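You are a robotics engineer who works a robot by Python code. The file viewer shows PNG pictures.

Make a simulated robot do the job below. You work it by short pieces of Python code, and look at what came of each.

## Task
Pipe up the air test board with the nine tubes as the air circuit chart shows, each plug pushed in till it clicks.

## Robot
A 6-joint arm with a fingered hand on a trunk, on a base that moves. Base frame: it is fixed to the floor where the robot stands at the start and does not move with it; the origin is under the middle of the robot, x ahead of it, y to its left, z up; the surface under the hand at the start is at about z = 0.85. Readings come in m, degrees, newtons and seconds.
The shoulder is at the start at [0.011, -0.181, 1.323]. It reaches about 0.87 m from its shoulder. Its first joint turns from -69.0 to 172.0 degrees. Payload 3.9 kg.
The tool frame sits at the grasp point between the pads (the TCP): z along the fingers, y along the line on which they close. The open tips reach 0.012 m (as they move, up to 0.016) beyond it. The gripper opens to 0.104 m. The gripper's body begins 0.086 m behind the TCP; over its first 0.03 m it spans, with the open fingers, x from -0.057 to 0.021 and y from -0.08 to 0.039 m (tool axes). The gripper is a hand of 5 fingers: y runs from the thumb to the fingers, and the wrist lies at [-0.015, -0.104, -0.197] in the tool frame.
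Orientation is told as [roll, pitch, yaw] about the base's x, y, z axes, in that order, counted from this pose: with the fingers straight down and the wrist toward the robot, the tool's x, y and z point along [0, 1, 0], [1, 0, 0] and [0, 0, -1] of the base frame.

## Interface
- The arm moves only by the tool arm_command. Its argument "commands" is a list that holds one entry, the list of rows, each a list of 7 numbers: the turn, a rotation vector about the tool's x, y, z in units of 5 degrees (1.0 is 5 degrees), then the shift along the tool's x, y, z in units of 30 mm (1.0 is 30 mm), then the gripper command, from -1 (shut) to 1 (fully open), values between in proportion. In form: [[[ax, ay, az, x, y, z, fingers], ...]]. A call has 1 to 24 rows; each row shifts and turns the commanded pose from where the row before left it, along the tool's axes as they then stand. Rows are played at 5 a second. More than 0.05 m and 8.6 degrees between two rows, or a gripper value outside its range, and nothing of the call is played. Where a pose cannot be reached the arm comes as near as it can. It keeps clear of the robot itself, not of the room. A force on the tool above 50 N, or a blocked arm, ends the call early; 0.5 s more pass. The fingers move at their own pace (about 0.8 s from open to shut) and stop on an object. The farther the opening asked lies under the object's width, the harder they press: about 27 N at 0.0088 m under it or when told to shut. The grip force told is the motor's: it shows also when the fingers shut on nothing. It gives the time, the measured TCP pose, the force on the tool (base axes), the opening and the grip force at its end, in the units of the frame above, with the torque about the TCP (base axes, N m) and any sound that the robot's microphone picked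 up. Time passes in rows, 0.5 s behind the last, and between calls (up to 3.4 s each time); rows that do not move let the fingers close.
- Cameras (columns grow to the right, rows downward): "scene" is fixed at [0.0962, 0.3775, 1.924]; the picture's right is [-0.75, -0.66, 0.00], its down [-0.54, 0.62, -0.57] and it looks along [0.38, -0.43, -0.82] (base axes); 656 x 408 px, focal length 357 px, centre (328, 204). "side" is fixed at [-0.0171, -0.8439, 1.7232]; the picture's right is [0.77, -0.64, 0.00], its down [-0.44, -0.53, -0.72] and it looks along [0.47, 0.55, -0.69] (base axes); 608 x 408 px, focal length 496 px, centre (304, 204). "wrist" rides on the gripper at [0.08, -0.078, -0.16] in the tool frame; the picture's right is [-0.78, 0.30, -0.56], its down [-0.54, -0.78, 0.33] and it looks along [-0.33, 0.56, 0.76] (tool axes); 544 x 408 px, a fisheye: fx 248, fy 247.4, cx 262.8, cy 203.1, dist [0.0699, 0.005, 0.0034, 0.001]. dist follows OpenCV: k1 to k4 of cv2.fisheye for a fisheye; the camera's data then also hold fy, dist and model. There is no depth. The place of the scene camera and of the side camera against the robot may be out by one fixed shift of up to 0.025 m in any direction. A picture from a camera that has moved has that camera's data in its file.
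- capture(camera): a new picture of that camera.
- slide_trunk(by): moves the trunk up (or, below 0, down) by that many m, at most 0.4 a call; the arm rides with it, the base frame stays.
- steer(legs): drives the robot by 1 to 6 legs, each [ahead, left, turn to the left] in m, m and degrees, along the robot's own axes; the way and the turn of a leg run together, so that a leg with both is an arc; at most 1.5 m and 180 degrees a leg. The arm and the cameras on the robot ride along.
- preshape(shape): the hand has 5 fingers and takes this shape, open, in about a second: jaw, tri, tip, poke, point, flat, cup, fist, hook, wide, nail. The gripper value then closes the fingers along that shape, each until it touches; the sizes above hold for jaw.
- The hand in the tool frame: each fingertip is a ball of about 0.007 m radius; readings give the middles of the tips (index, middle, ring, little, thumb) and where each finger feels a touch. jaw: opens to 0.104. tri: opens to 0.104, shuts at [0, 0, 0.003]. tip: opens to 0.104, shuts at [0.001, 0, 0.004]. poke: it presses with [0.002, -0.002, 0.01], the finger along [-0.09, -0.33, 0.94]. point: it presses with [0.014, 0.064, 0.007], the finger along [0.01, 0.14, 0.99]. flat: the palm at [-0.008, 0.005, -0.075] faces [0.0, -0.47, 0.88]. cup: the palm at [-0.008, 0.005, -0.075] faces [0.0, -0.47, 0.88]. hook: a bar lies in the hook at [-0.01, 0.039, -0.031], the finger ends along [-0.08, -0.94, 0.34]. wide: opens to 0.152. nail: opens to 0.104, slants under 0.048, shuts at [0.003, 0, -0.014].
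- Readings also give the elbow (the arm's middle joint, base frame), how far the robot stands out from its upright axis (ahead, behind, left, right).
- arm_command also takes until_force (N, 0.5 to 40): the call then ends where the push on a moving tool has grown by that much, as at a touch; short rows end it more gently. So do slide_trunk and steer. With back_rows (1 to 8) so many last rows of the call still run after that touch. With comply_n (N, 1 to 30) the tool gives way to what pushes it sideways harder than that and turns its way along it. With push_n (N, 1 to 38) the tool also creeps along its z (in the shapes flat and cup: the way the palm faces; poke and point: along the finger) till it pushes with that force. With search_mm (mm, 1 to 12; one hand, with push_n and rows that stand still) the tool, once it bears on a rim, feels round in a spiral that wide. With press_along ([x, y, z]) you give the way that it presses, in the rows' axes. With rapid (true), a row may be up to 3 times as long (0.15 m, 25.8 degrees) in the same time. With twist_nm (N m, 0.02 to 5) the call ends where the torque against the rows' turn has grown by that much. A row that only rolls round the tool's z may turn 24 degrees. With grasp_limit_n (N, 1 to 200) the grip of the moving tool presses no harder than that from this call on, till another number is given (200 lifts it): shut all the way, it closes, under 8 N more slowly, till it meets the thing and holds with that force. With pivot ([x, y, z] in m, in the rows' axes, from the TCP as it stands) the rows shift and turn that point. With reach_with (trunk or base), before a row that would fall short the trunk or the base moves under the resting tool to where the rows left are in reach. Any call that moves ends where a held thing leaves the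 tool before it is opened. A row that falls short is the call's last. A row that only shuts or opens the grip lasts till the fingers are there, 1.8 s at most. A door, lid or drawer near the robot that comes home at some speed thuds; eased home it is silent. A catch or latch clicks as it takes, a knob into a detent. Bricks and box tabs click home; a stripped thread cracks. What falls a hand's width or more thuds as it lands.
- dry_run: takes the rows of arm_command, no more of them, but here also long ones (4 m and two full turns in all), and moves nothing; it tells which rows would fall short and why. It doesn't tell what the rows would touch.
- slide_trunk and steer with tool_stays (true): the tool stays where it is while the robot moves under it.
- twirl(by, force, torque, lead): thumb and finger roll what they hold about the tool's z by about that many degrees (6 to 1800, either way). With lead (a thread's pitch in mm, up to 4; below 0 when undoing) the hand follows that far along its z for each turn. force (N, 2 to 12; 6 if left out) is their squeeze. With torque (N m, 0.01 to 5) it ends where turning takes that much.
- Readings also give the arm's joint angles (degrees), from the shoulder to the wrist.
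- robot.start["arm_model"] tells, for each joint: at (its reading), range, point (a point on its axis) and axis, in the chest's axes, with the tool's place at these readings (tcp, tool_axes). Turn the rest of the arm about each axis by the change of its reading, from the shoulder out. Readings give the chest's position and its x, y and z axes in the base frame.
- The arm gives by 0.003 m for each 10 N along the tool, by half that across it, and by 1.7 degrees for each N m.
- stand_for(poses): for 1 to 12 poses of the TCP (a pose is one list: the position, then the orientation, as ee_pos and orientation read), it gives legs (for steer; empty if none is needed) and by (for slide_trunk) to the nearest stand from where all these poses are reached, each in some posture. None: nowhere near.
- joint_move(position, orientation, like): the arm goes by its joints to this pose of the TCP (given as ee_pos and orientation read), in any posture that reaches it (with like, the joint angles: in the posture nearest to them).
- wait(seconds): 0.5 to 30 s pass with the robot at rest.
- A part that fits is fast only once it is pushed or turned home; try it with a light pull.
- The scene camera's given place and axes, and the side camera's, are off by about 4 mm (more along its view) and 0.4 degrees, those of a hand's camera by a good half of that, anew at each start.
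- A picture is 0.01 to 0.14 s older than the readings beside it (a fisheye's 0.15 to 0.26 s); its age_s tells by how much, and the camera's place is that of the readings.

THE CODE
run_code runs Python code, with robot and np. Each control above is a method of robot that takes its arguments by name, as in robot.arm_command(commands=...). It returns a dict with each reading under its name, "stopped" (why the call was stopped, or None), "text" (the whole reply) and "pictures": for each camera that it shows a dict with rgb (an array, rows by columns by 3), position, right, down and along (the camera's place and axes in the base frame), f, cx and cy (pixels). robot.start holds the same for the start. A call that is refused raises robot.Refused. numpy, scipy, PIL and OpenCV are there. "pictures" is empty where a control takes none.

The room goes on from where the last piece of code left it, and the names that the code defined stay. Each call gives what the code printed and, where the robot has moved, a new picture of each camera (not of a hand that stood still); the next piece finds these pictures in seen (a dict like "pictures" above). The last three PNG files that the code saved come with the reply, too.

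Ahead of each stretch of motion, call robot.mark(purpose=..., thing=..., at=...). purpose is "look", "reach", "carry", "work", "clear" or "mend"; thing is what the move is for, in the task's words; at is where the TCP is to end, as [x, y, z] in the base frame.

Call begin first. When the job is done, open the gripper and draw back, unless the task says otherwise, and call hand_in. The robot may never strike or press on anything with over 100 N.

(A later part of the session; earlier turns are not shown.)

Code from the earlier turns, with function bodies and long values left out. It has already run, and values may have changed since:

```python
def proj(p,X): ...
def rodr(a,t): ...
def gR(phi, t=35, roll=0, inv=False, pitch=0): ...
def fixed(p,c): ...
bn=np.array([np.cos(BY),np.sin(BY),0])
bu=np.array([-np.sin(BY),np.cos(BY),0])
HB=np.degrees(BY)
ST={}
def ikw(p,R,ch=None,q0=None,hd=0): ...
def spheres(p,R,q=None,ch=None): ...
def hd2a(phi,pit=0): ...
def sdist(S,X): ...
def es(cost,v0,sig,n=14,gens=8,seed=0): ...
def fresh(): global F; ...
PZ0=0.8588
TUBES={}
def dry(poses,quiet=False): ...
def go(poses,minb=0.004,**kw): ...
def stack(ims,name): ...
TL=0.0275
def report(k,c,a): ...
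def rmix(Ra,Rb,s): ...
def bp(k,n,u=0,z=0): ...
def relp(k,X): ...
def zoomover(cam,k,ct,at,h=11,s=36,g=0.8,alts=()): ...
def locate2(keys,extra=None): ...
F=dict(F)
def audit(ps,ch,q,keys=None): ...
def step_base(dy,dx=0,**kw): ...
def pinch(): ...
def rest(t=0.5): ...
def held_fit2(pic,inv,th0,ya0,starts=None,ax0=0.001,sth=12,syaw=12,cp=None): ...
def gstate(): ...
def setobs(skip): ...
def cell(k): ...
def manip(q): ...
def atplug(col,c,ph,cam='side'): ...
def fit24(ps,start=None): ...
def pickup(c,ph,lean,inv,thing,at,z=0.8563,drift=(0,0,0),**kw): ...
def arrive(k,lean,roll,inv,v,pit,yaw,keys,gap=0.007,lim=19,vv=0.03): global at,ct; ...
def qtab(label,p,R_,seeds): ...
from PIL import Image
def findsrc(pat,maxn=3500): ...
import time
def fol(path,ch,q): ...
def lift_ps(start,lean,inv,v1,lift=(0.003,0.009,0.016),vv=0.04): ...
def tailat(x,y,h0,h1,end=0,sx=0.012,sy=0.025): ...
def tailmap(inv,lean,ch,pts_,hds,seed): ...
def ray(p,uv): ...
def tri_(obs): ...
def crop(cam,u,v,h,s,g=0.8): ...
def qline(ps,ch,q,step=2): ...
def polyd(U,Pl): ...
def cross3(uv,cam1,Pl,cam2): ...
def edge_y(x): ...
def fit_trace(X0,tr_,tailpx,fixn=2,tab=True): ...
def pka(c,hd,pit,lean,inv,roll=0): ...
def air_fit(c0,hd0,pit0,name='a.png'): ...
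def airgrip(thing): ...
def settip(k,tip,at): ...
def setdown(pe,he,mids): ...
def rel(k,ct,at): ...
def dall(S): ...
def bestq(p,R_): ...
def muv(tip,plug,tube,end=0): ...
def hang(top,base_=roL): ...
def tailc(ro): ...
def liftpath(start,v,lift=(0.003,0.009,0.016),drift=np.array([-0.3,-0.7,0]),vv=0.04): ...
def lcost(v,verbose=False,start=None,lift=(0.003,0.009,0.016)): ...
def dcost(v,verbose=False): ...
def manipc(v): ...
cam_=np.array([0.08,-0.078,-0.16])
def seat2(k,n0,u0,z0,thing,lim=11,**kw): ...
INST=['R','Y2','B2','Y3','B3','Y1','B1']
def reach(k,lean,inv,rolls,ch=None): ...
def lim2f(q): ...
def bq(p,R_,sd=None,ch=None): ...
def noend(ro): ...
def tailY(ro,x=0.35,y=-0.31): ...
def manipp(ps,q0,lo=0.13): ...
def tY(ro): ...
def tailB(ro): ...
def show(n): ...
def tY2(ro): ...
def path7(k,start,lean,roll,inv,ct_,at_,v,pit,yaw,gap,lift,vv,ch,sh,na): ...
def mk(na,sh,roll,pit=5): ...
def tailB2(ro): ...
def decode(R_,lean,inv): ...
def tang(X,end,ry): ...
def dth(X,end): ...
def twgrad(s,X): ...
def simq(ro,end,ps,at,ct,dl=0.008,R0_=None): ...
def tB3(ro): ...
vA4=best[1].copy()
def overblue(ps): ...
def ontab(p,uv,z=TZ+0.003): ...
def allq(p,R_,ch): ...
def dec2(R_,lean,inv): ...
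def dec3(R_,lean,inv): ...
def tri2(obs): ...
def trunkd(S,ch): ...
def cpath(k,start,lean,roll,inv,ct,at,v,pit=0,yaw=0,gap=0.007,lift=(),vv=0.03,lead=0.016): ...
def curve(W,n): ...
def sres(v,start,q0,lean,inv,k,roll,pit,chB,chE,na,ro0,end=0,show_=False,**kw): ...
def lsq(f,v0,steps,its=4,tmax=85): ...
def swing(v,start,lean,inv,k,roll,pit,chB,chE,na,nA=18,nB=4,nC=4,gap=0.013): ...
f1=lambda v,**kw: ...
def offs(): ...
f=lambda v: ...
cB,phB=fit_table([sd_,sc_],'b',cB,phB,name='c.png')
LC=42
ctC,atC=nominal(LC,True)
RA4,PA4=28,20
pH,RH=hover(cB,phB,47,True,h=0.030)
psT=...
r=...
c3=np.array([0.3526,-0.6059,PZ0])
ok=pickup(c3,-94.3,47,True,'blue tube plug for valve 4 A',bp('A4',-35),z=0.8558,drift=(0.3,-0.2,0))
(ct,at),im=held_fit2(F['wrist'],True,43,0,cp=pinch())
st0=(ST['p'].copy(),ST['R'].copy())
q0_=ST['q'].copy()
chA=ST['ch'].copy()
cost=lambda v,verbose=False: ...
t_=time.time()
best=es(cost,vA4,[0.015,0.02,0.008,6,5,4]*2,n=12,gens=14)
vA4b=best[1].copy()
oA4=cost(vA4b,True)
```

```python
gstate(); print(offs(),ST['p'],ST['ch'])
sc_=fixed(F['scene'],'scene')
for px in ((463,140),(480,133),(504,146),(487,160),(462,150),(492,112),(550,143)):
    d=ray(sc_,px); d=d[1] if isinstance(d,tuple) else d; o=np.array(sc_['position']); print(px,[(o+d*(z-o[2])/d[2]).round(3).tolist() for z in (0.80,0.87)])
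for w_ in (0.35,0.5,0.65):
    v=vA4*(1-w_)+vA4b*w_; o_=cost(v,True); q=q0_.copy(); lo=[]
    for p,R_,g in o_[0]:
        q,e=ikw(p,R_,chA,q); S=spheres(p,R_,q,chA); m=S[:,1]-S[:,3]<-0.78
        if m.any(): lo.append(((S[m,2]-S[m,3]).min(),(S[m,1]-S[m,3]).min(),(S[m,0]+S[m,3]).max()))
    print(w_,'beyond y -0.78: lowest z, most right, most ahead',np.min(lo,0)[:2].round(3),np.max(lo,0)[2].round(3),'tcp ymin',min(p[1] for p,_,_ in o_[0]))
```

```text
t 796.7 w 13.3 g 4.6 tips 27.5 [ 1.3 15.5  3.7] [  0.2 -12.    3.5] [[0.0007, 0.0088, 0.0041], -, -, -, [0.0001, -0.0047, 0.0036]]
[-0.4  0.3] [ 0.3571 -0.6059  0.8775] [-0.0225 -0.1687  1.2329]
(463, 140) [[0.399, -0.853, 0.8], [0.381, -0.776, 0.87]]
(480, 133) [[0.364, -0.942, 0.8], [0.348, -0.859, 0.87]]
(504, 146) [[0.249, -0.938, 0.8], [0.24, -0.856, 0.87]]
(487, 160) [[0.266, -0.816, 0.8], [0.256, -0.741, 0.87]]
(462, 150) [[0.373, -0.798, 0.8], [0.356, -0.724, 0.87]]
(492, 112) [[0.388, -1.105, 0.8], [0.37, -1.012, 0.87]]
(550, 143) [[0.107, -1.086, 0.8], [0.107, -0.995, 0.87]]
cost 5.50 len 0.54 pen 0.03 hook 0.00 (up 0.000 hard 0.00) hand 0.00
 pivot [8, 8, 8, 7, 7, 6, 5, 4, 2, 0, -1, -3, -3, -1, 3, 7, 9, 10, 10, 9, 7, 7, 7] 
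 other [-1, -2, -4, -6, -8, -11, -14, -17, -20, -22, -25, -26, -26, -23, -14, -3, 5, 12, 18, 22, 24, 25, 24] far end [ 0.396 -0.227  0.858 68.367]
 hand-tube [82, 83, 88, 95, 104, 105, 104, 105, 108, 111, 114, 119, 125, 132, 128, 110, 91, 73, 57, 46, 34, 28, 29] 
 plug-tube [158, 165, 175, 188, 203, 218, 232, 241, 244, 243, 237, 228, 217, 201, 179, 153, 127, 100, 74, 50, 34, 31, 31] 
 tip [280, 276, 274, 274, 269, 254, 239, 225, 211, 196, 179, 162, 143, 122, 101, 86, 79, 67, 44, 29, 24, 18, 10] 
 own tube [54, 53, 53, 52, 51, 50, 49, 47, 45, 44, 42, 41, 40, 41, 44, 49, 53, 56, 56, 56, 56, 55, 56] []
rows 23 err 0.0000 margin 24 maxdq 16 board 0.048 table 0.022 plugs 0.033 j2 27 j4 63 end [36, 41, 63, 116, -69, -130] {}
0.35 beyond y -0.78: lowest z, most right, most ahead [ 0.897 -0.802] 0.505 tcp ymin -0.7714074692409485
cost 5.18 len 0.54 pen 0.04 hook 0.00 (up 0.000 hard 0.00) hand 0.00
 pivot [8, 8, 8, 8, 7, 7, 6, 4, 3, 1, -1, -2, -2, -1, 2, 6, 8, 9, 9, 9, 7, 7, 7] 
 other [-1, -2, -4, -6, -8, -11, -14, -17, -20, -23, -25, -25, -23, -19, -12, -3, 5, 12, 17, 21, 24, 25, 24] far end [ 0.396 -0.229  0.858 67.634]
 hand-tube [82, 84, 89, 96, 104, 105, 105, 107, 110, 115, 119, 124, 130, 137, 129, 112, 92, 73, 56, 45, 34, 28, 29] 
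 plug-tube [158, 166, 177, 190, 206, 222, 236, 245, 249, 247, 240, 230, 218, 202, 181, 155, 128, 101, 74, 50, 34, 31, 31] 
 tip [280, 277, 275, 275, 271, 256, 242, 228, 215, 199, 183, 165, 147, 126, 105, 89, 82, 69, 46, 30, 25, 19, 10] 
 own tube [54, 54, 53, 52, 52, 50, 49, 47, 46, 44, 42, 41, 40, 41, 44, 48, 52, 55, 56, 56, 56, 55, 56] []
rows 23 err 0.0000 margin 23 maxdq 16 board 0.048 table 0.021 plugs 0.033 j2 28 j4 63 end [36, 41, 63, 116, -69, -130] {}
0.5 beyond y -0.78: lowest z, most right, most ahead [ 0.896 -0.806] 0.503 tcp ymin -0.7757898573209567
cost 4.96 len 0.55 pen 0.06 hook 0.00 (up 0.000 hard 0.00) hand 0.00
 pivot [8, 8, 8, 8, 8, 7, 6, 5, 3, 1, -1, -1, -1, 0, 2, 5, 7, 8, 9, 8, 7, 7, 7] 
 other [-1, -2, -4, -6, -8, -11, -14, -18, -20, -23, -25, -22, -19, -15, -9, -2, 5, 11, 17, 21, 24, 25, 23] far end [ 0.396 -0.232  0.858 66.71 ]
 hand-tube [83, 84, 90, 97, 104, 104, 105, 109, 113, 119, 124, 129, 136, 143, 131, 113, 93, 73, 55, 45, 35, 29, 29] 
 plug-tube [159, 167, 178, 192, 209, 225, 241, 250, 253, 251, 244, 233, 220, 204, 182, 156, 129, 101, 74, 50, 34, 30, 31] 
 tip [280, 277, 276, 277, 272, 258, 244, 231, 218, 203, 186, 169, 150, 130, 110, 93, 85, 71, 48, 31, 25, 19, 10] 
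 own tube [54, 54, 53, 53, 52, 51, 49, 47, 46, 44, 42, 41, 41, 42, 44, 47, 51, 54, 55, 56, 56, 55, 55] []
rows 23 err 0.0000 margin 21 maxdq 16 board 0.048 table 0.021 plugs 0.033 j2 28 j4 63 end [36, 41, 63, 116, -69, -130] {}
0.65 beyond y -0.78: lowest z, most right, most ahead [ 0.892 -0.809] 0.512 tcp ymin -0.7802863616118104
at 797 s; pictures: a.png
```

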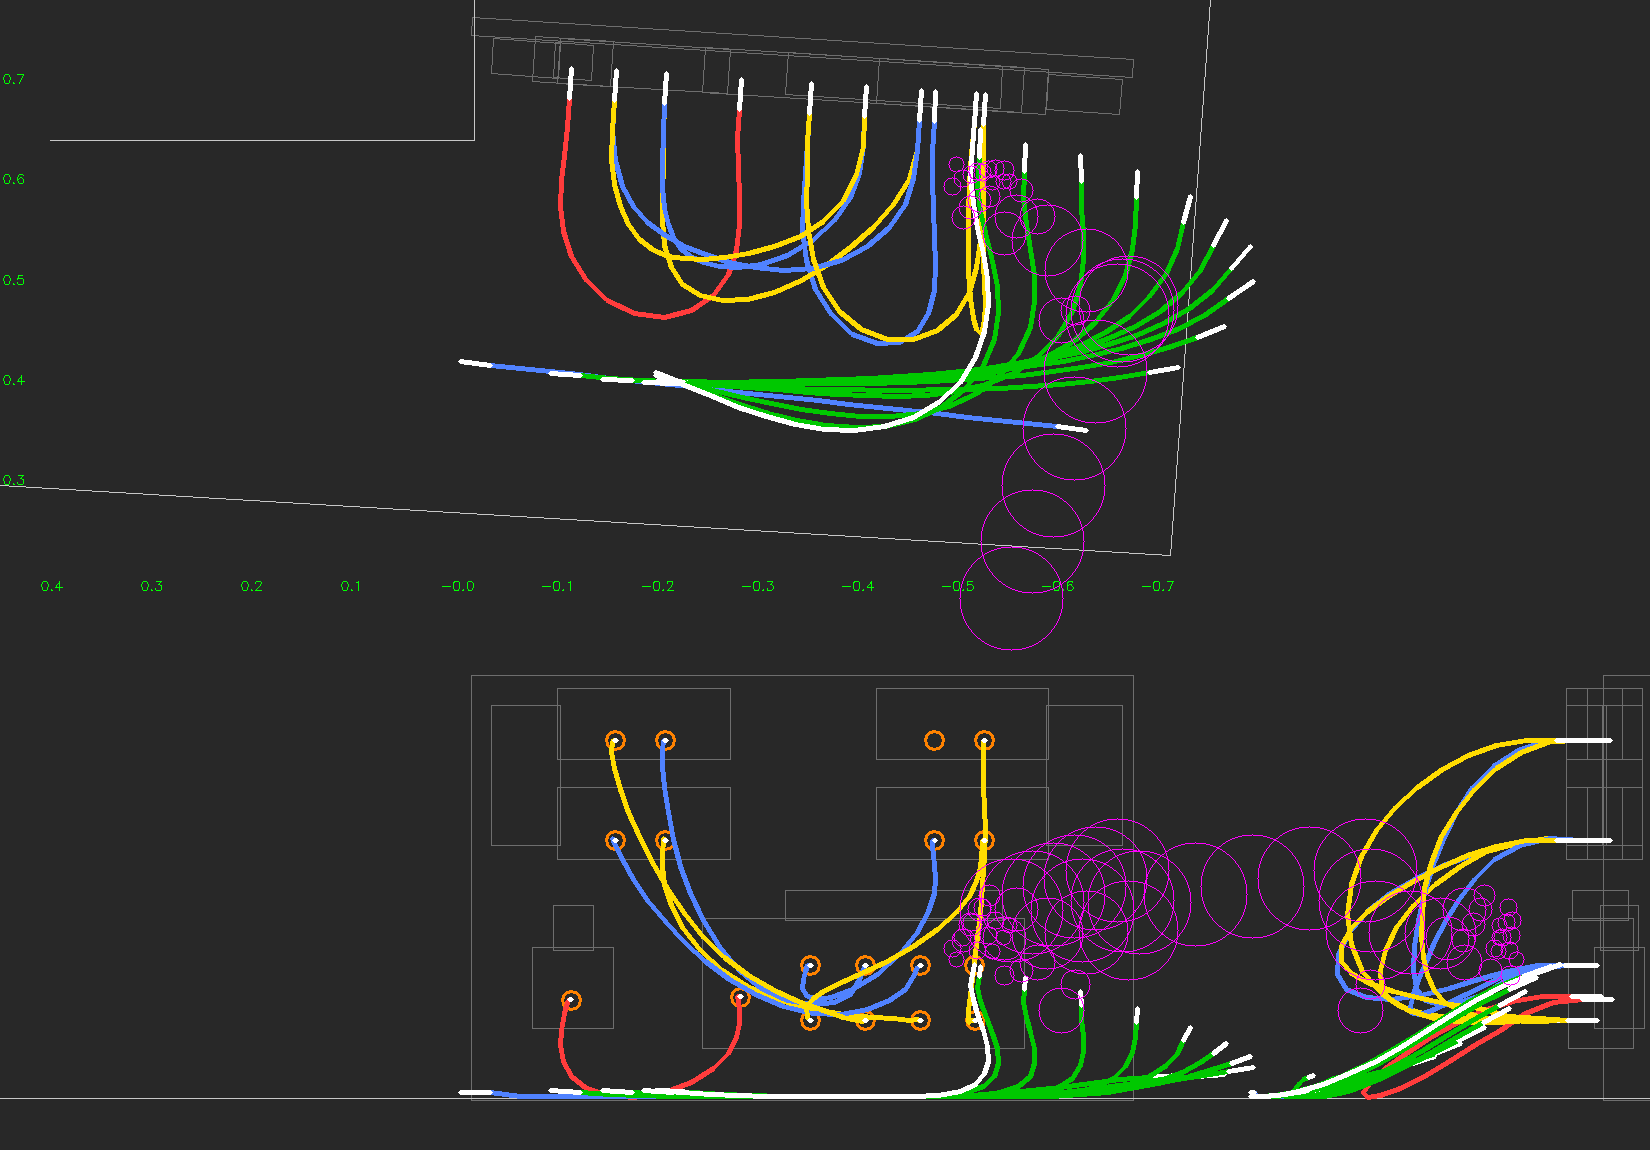

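```python
vA4c=vA4*0.45+vA4b*0.55; oA4=cost(vA4c,True); pf=oA4[0][-1][0]; okd=dry(fit24(oA4[0]),True); print(okd)
if okd:
    robot.mark(purpose='carry',thing='blue tube plug to valve 4 A',at=pf.tolist())
    r=arrive('A4',LC,RA4,True,vA4c,PA4,0,['A4','B4'],gap=0.013,lim=12); print(offs())
```

```text
cost 5.10 len 0.55 pen 0.05 hook 0.00 (up 0.000 hard 0.00) hand 0.00
 pivot [8, 8, 8, 8, 7, 7, 6, 4, 3, 1, -1, -2, -2, -1, 2, 6, 8, 9, 9, 9, 7, 7, 7] 
 other [-1, -2, -4, -6, -8, -11, -14, -17, -20, -23, -25, -24, -22, -18, -11, -3, 5, 11, 17, 21, 24, 25, 24] far end [ 0.396 -0.23   0.858 67.349]
 hand-tube [82, 84, 89, 96, 104, 105, 105, 108, 111, 116, 121, 126, 132, 139, 130, 112, 92, 73, 56, 45, 34, 28, 29] 
 plug-tube [159, 166, 177, 191, 207, 223, 238, 247, 250, 248, 242, 231, 219, 203, 181, 155, 128, 101, 74, 50, 34, 31, 31] 
 tip [280, 277, 275, 276, 271, 257, 243, 229, 216, 200, 184, 167, 148, 128, 107, 91, 83, 70, 46, 31, 25, 19, 10] 
 own tube [54, 54, 53, 52, 52, 50, 49, 47, 46, 44, 42, 41, 41, 42, 44, 48, 52, 55, 56, 56, 56, 55, 55] []
rows 23 err 0.0000 margin 23 maxdq 16 board 0.048 table 0.021 plugs 0.033 j2 28 j4 63 end [36, 41, 63, 116, -69, -130] {}
True
rows 23 ikerr 0.0000 limit margin 23 maxdq 16 board 0.048 table 0.021 min j4 63 min|j6| 31 end [36, 41, 63, 116, -69, -130]
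t 802.3 p [0.6281, -0.5186, 0.9729] o [-64.5, -26.0, 97.0] F [0.7, 0.2, 0.0] w 0.0126 5.2 q [34, 40, 66, 116, -68, -129] | touch: [[0.0003, 0.0088, 0.0039], -, -, -, [0.0001, -0.0055, 0.0036]] / joints allow a turn about the tool's z of: [80.0, -80.0] / stops so far: 1, the hardest at 84 N
   off goal mm [-1.3  3.5 -4.7] deg [-0.2 -0.1  0.3]
t 802.3 w 12.6 g 5.2 tips 26.0 [-0.6 14.6  4.3] [  0.3 -11.4   2.8] [[0.0003, 0.0088, 0.0039], -, -, -, [0.0001, -0.0055, 0.0036]]
t 802.9 w 12.6 g 5.7 tips 26.0 [-0.6 14.6  4.3] [  0.3 -11.4   2.8] [[0.0003, 0.0092, 0.0043], -, -, -, [0.0009, -0.0058, 0.0025]]
hand [ 0.6282 -0.5191  0.9728] shift [ 0.2 -0.4 -0.2] ['B4']
held [ 1.4  1.7  3.7 41.2  3.1 -3.5] cost 0.123 [(1.0, 41.0, 2.7), (1.01, 40.9, 2.6), (1.01, 41.4, 3.0), (1.03, 41.4, 3.9)]
tip (n,u,z) mm [-15.1   7.1  -3.7] pitch 22.1 yaw 2.9
[ 0.8 -0.1]
at 803 s; pictures: scene, wrist, side, b.png, a.png
```

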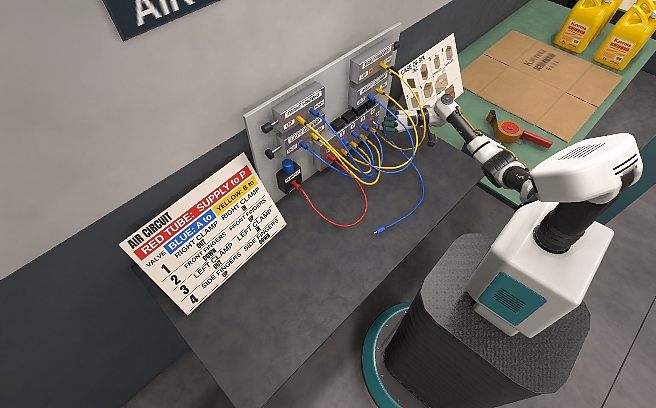

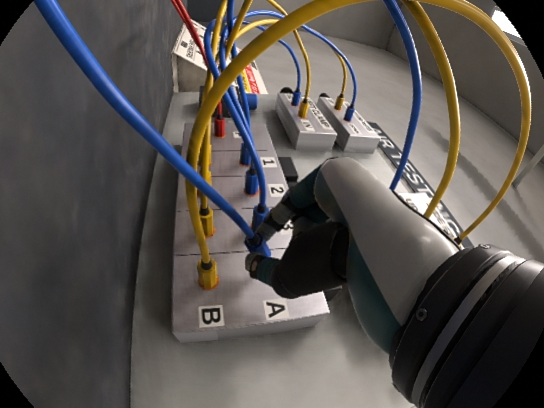

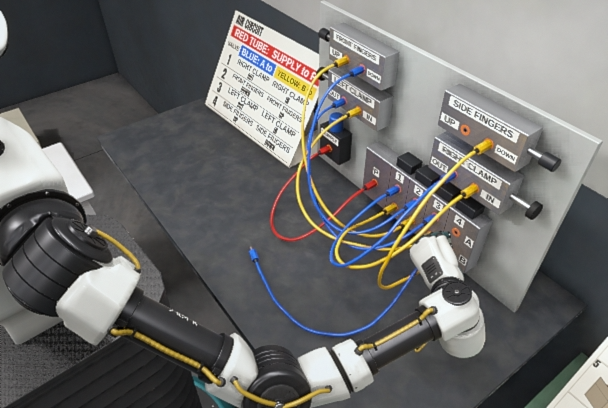

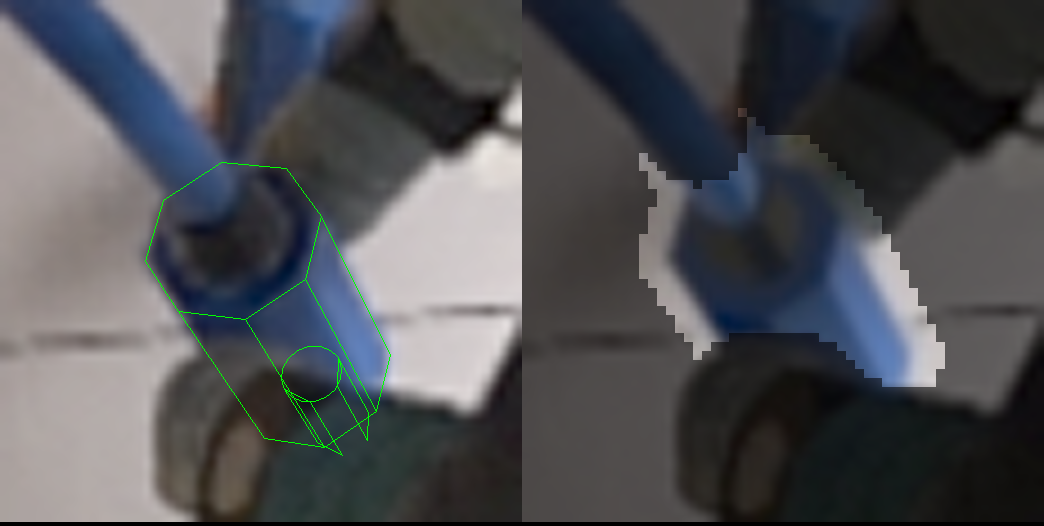

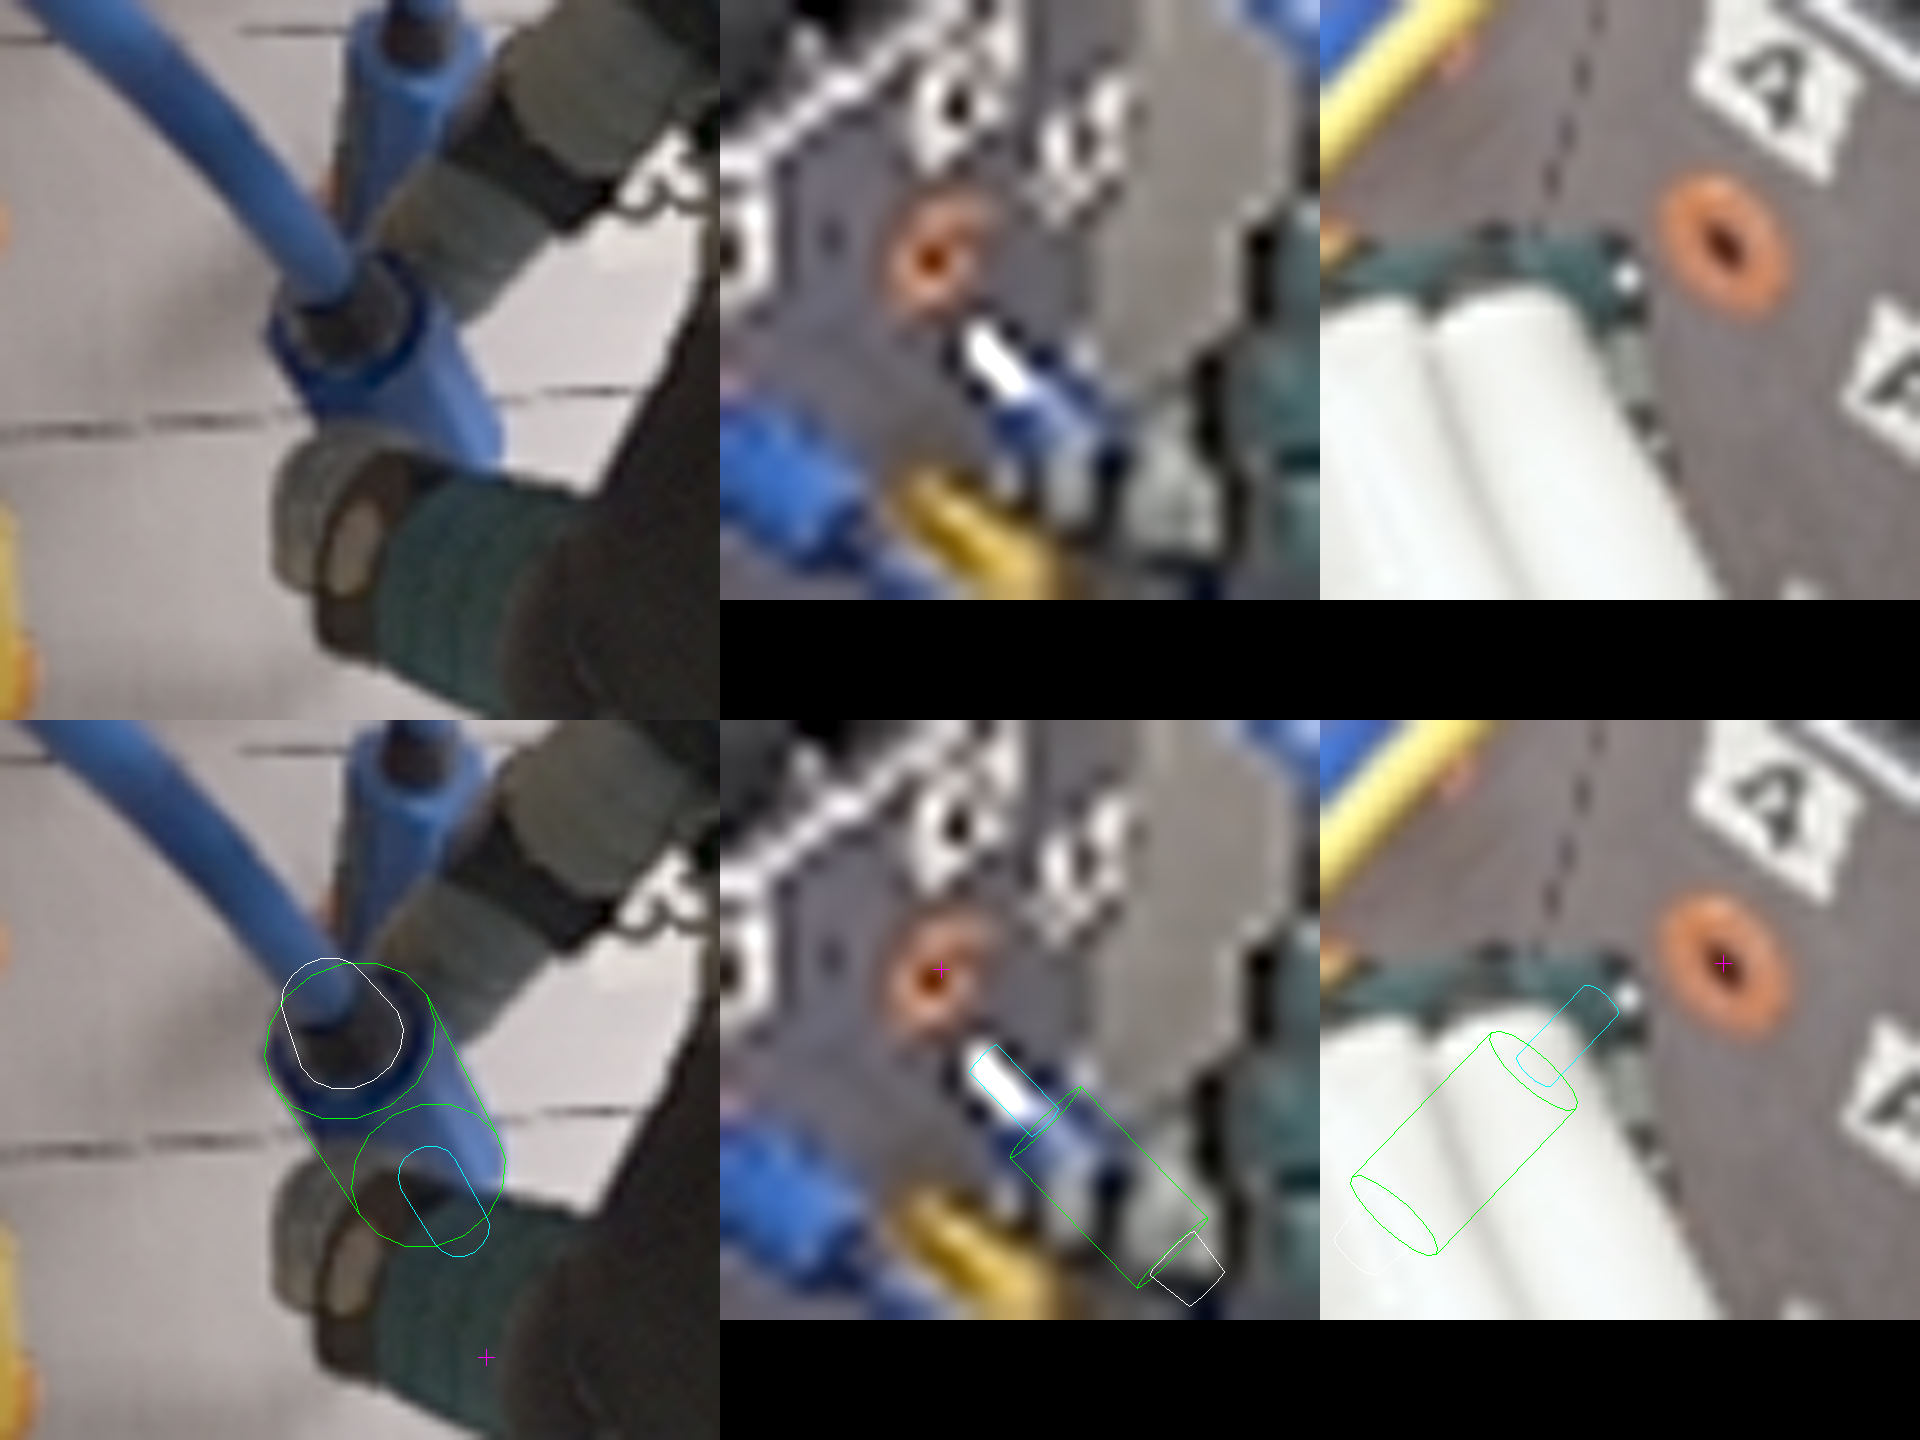

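```python
rv=(ct-cam_)/np.linalg.norm(ct-cam_); c4=ct+rv*0.0028; report('A4',c4,at); print(c4*1000,pinch()*1000,relp('A4',ST['p']+ST['R']@pinch()))
B_=zoomover('scene','A4',c4,at,h=11,s=40,g=0.9); Image.fromarray(B_).save('b.png')
sc_=fixed(F['scene'],'scene'); P0_=proj(sc_,bp('A4',-13,7,-3))[0]; print([((proj(sc_,bp('A4',-13+a,7+b,-3+c))[0]-P0_)*40).round(1) for a,b,c in ((1,0,0),(0,1,0),(0,0,1))], 'wrist ray (n,u,z)',np.round([ST['R']@rv@bn,ST['R']@rv@bu,(ST['R']@rv)[2]],2))
```

```text
tip (n,u,z) mm [-12.8   8.6  -3.2] pitch 22.1 yaw 2.9
[0.2469 2.8212 6.0179] [-0.15  1.6   3.55] [-39.9   5.2 -12.8]
[array([-8. , -5.1]), array([-6.9,  5.1]), array([ 1.1, -8. ])] wrist ray (n,u,z) [0.83 0.52 0.18]
at 803 s; pictures: b.png
```

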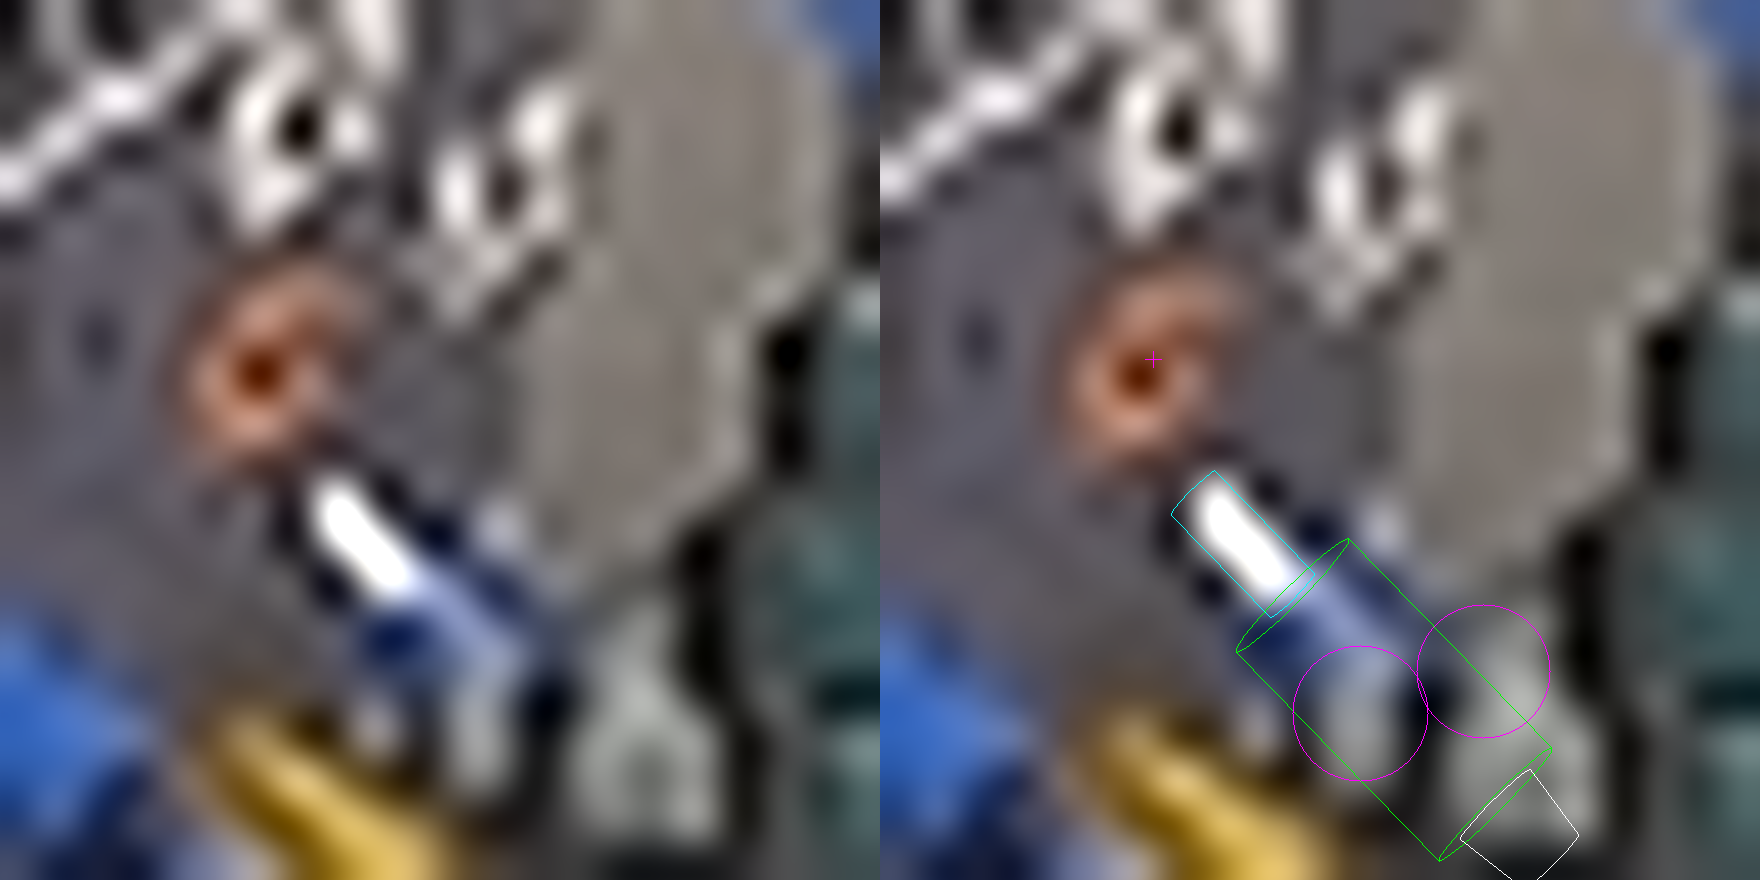

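```python
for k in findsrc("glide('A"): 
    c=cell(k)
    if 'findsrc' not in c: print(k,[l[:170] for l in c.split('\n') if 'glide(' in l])
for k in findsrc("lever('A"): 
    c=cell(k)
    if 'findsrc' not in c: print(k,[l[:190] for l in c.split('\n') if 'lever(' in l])
setobs('B4'); pp=[]
for pit,dep in ((20,-13),(17,-8),(14,-3),(12,0),(10,3),(8,3.5),(4,5),(0,7)):
    R_=gR(HB,42,28,True,pitch=pit); pp.append((bp('A4',dep)-R_@(ctC+atC*TL),R_,-1))
ro_,tr_,Ms_=simq(oA4[1],1,pp,atC,ctC,dl=0.004); print(Ms_.round(1).T); audit(pp,ST['ch'],ST['q'],keys=INST)
print([ {k:int(sdist(spheres(p,R_),TUBES[k].X)*1000) for k in ('Y1','Y4','B2')} for p,R_,g in pp])
```

```text
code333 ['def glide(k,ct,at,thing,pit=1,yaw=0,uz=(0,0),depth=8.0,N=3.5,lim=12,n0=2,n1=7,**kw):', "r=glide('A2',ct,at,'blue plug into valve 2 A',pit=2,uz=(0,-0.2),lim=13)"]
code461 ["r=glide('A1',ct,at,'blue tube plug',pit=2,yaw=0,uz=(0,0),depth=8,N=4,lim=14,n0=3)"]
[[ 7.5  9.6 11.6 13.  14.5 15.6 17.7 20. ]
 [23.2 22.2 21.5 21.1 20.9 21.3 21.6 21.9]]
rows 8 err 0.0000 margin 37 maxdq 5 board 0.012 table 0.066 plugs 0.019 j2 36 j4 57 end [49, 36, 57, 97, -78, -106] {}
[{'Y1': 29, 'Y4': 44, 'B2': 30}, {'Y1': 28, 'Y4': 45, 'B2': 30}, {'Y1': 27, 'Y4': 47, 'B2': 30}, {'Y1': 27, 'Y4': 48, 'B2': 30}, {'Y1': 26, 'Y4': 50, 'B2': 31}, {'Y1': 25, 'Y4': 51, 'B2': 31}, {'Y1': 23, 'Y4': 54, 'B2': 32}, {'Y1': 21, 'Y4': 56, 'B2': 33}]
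at 803 s; pictures: none, as the robot has not moved
```

```python
for rE in (20,28,34,40):
    setobs('B4'); pp=[]
    for s,(pit,dep) in zip((0,0.4,0.8,1,1,1,1),((20,-13),(16,-8),(12,-4),(9,-2),(9,3.5),(4,5),(0,7))):
        R_=gR(HB,42,28+(rE-28)*s,True,pitch=pit); pp.append((bp('A4',dep)-R_@(ctC+atC*TL),R_,-1))
    ro_,tr_,Ms_=simq(oA4[1],1,pp,atC,ctC,dl=0.004); print(rE,Ms_.round(0).T.tolist()); q=ST['q'].copy(); o=[]
    for p,R_,g in pp: q,e=ikw(p,R_,ST['ch'],q); o.append((int(q[3]),round(manip(q),2)))
    print('   ',o)
```

```text
20 [[7.0, 11.0, 15.0, 17.0, 18.0, 21.0, 23.0], [23.0, 22.0, 21.0, 20.0, 19.0, 19.0, 19.0]]
    [(64, np.float64(0.23)), (67, np.float64(0.24)), (70, np.float64(0.25)), (70, np.float64(0.26)), (68, np.float64(0.25)), (66, np.float64(0.24)), (63, np.float64(0.23))]
28 [[7.0, 10.0, 12.0, 14.0, 15.0, 18.0, 20.0], [23.0, 22.0, 22.0, 22.0, 21.0, 22.0, 22.0]]
    [(64, np.float64(0.23)), (63, np.float64(0.23)), (63, np.float64(0.22)), (62, np.float64(0.22)), (60, np.float64(0.21)), (59, np.float64(0.21)), (56, np.float64(0.2))]
34 [[7.0, 9.0, 10.0, 12.0, 13.0, 15.0, 18.0], [23.0, 23.0, 23.0, 24.0, 22.0, 23.0, 24.0]]
    [(64, np.float64(0.23)), (60, np.float64(0.21)), (57, np.float64(0.2)), (55, np.float64(0.19)), (52, np.float64(0.18)), (52, np.float64(0.17)), (50, np.float64(0.16))]
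40 [[7.0, 8.0, 8.0, 9.0, 10.0, 13.0, 15.0], [23.0, 23.0, 24.0, 25.0, 24.0, 25.0, 26.0]]
    [(64, np.float64(0.23)), (57, np.float64(0.2)), (50, np.float64(0.17)), (46, np.float64(0.15)), (43, np.float64(0.13)), (44, np.float64(0.13)), (43, np.float64(0.13))]
at 803 s; pictures: none, as the robot has not moved
```

```python
ct=settip('A4',(-13.2,8.0,-3.2),at); print((ct*1000).round(1))
pA,RA=ST['p'].copy(),ST['R'].copy(); tp_=ct+at*TL; aw=RA@at; b=hd2a(HB,10); ax=np.cross(aw,b); s_=np.linalg.norm(ax)
Rn=rodr(b,np.radians(7))@rodr(ax/s_,np.arctan2(s_,aw@b))@RA; print(np.round(dec3(RA,42,True),1),np.round(dec3(Rn,42,True),1))
d=relp('A4',pA+RA@tp_); ps=[]
for s in (0.25,0.55,0.82,1):
    R_=rmix(RA,Rn,s); ps.append((bp('A4',d[0]+(-4-d[0])*s,d[1]*(1-s),d[2]*(1-s))-R_@tp_,R_,-1))
audit(ps,ST['ch'],ST['q'],keys=INST)
robot.mark(purpose='work',thing='blue plug into valve 4 A',at=ps[-1][0].tolist())
r=go(ps,until_force=3,grasp_limit_n=12); gstate(); print(offs())
rest(); fresh(); locate2(['A4','B4']); report('A4',ct,at)
(c3,a3),im=held_fit2(F['wrist'],True,42,0,cp=pinch()); rv=(c3-cam_)/np.linalg.norm(c3-cam_); c4=c3+rv*0.0022; report('A4',c4,a3); stack([im],'b.png')
Image.fromarray(zoomover('scene','A4',c4,a3,h=11,s=40,g=0.9)).save('a.png')
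```

```text
[0.3 2.4 5.5]
[356.8  27.9  20. ] [354.3  35.2   7.6]
rows 4 err 0.0000 margin 43 maxdq 4 board 0.031 table 0.069 plugs 0.031 j2 40 j4 59 end [41, 40, 59, 112, -72, -115] {}
rows 4 ikerr 0.0000 limit margin 43 maxdq 4 board 0.031 table 0.069 min j4 59 min|j6| 69 end [41, 40, 59, 112, -72, -115]
t 804.9 p [0.6355, -0.5276, 0.9852] o [-51.3, -34.7, 89.6] F [0.4, 0.4, -0.5] w 0.0126 5.2 q [40, 40, 60, 112, -72, -114] | touch: [[-0.0006, 0.0089, 0.0038], -, -, -, [0.0, -0.0058, 0.0026]] / joints allow a turn about the tool's z of: [60.0, -80.0] / stops so far: 1, the hardest at 84 N
   off goal mm [-0.  -1.2  3.3] deg [-0.1 -0.   0. ]
t 804.9 w 12.6 g 5.2 tips 26.0 [-0.6 14.6  4.3] [  0.3 -11.4   2.8] [[-0.0006, 0.0089, 0.0038], -, -, -, [0.0, -0.0058, 0.0026]]
[-0.2 -0.3]
hand [ 0.6366 -0.5286  0.985 ] shift [ 0.3 -1.  -0.1] ['B4']
tip (n,u,z) mm [-2.9 -2.1  3.2] pitch 10.1 yaw -0.0
held [ 0.7  2.1  4.3 34.6  4.7 -3.2] cost 0.172 [(1.0, 34.6, 4.7), (1.01, 35.0, 4.9), (1.01, 34.3, 4.4), (1.04, 35.0, 4.9)]
tip (n,u,z) mm [-2.8 -2.7  6.5] pitch 16.4 yaw -2.5
at 806 s; pictures: scene, wrist, side, b.png, a.png
```

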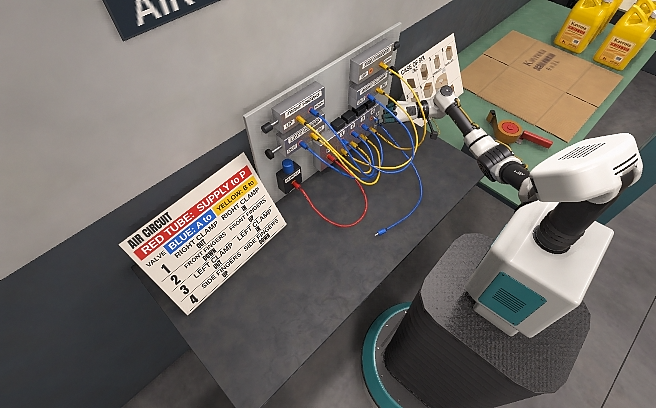

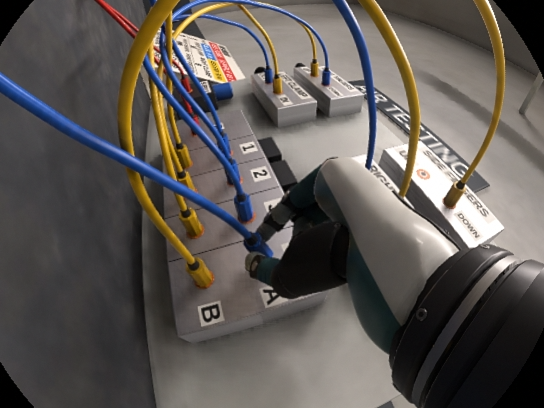

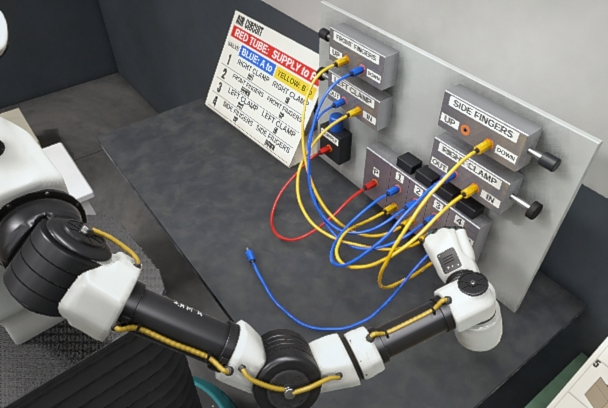

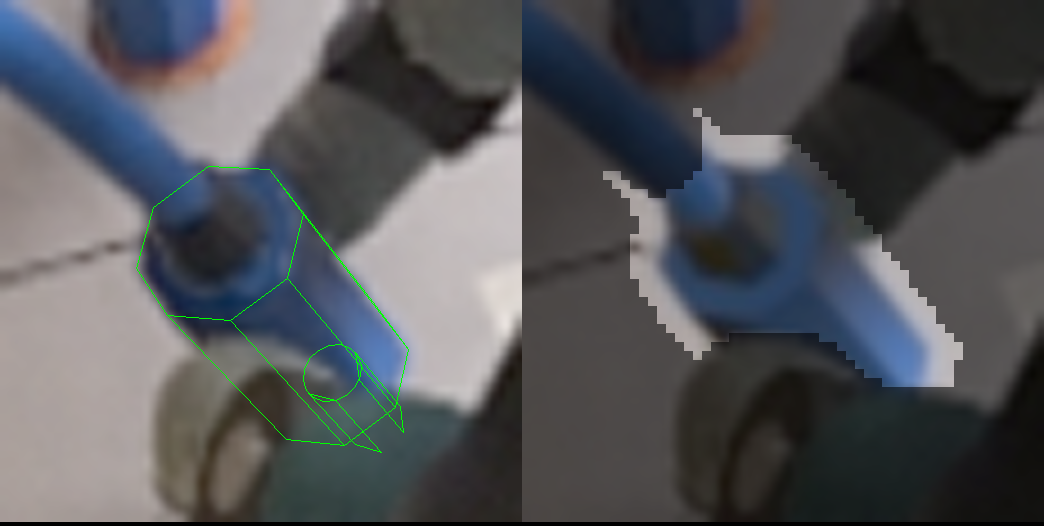

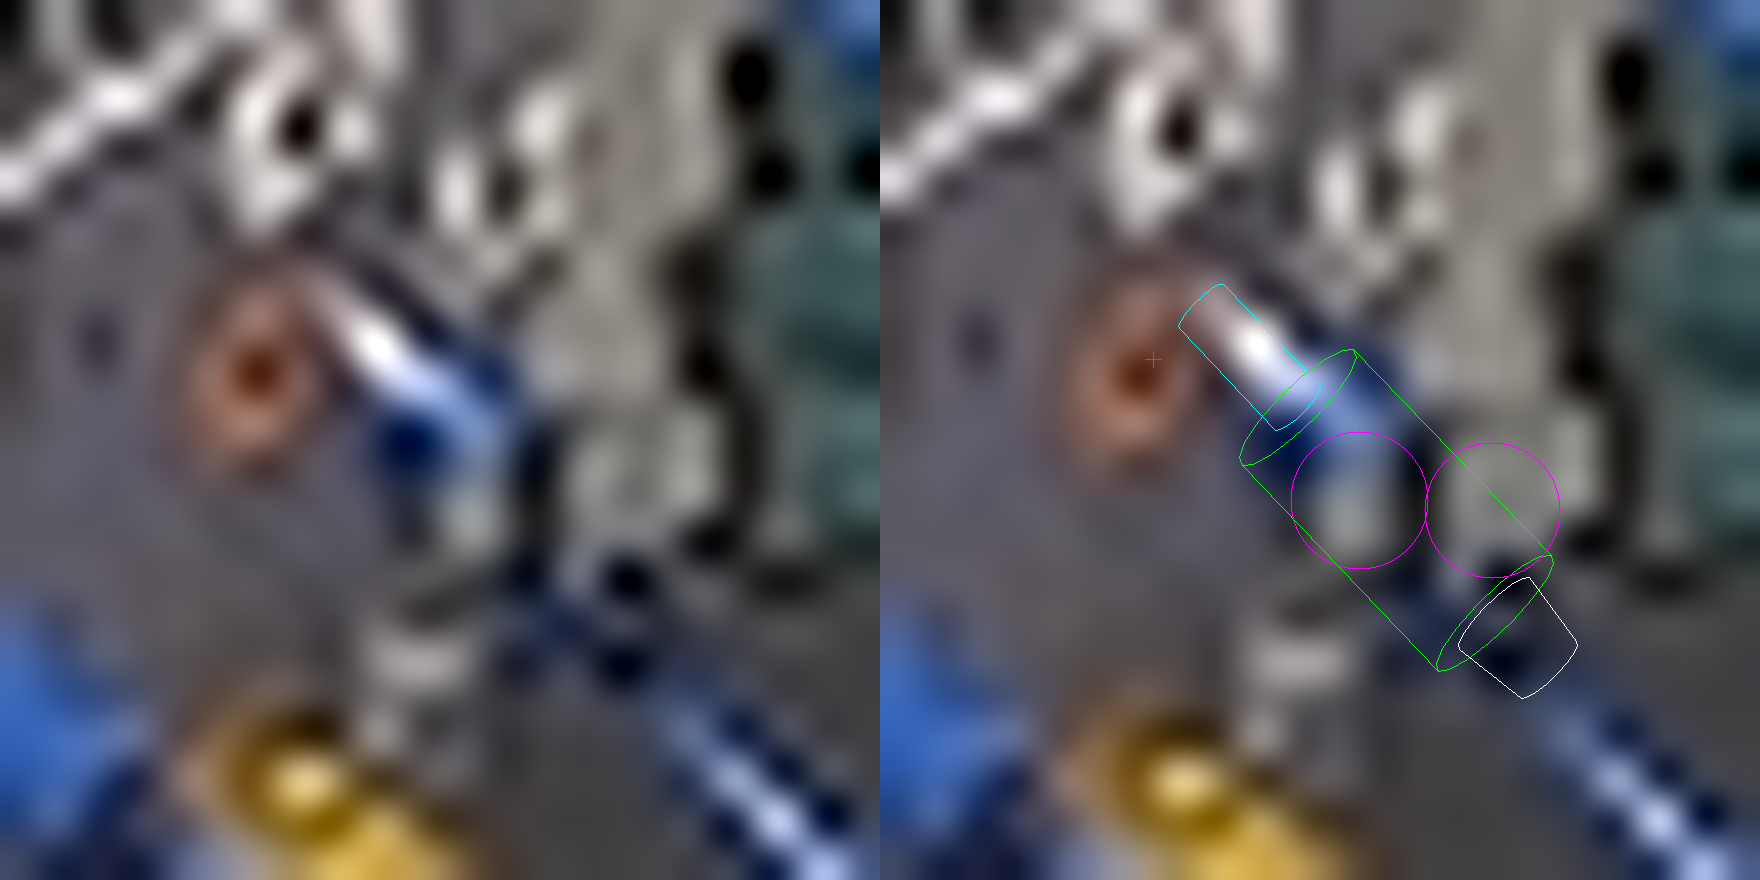

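```python
at=a3.copy(); ct=settip('A4',(-2.8,-3.1,6.8),at); print((ct*1000).round(1))
pA,RA=ST['p'].copy(),ST['R'].copy(); tp_=ct+at*TL
ps=[(bp('A4',*t_)-RA@tp_,RA,-1) for t_ in ((-3.0,-1.5,3.4),(-2.9,0,0),(-2.6,0,-0.3))]
robot.mark(purpose='work',thing='blue plug into valve 4 A',at=ps[-1][0].tolist())
r=go(ps,until_force=3,grasp_limit_n=12); gstate(); print(offs())
rest(); fresh(); locate2(['A4','B4']); report('A4',ct,at)
(c3,a3),im=held_fit2(F['wrist'],True,35,0,cp=pinch()); rv=(c3-cam_)/np.linalg.norm(c3-cam_); c4=c3+rv*0.0022; report('A4',c4,a3); stack([im],'b.png')
Image.fromarray(zoomover('scene','A4',c4,a3,h=11,s=40,g=0.9)).save('a.png')
```

```text
[-0.5  2.8  5.8]
rows 3 ikerr 0.0000 limit margin 43 maxdq 2 board 0.029 table 0.090 min j4 58 min|j6| 72 end [41, 39, 58, 112, -72, -116]
t 806.4 p [0.6352, -0.5237, 0.9756] o [-51.3, -34.8, 89.7] F [-0.4, 0.1, -0.5] w 0.0126 5.2 q [40, 39, 60, 112, -71, -115] | touch: [[-0.0001, 0.0089, 0.0044], -, -, -, [-0.0004, -0.0072, 0.0025]] / joints allow a turn about the tool's z of: [60.0, -80.0] / stops so far: 1, the hardest at 84 N
   off goal mm [-1.8  1.8 -2.3] deg [-0.   0.   0.1]
t 806.4 w 12.6 g 5.2 tips 26.0 [-0.6 14.6  4.3] [  0.3 -11.4   2.8] [[-0.0001, 0.0089, 0.0044], -, -, -, [-0.0004, -0.0072, 0.0025]]
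[-0.1 -0.1]
hand [ 0.6356 -0.5254  0.9765] shift [ 0.2 -0.6 -0.2] ['B4']
tip (n,u,z) mm [-4.   0.  -1.8] pitch 16.3 yaw -2.5
held [ 0.9  1.8  3.7 34.9  5.3 41.1] cost 0.162 [(1.0, 35.1, 5.4), (1.01, 34.6, 5.1), (1.01, 34.6, 5.3), (1.01, 35.2, 5.5)]
tip (n,u,z) mm [-4.5  0.3 -2. ] pitch 16.5 yaw -1.8
at 807 s; pictures: scene, wrist, side, b.png, a.png
```

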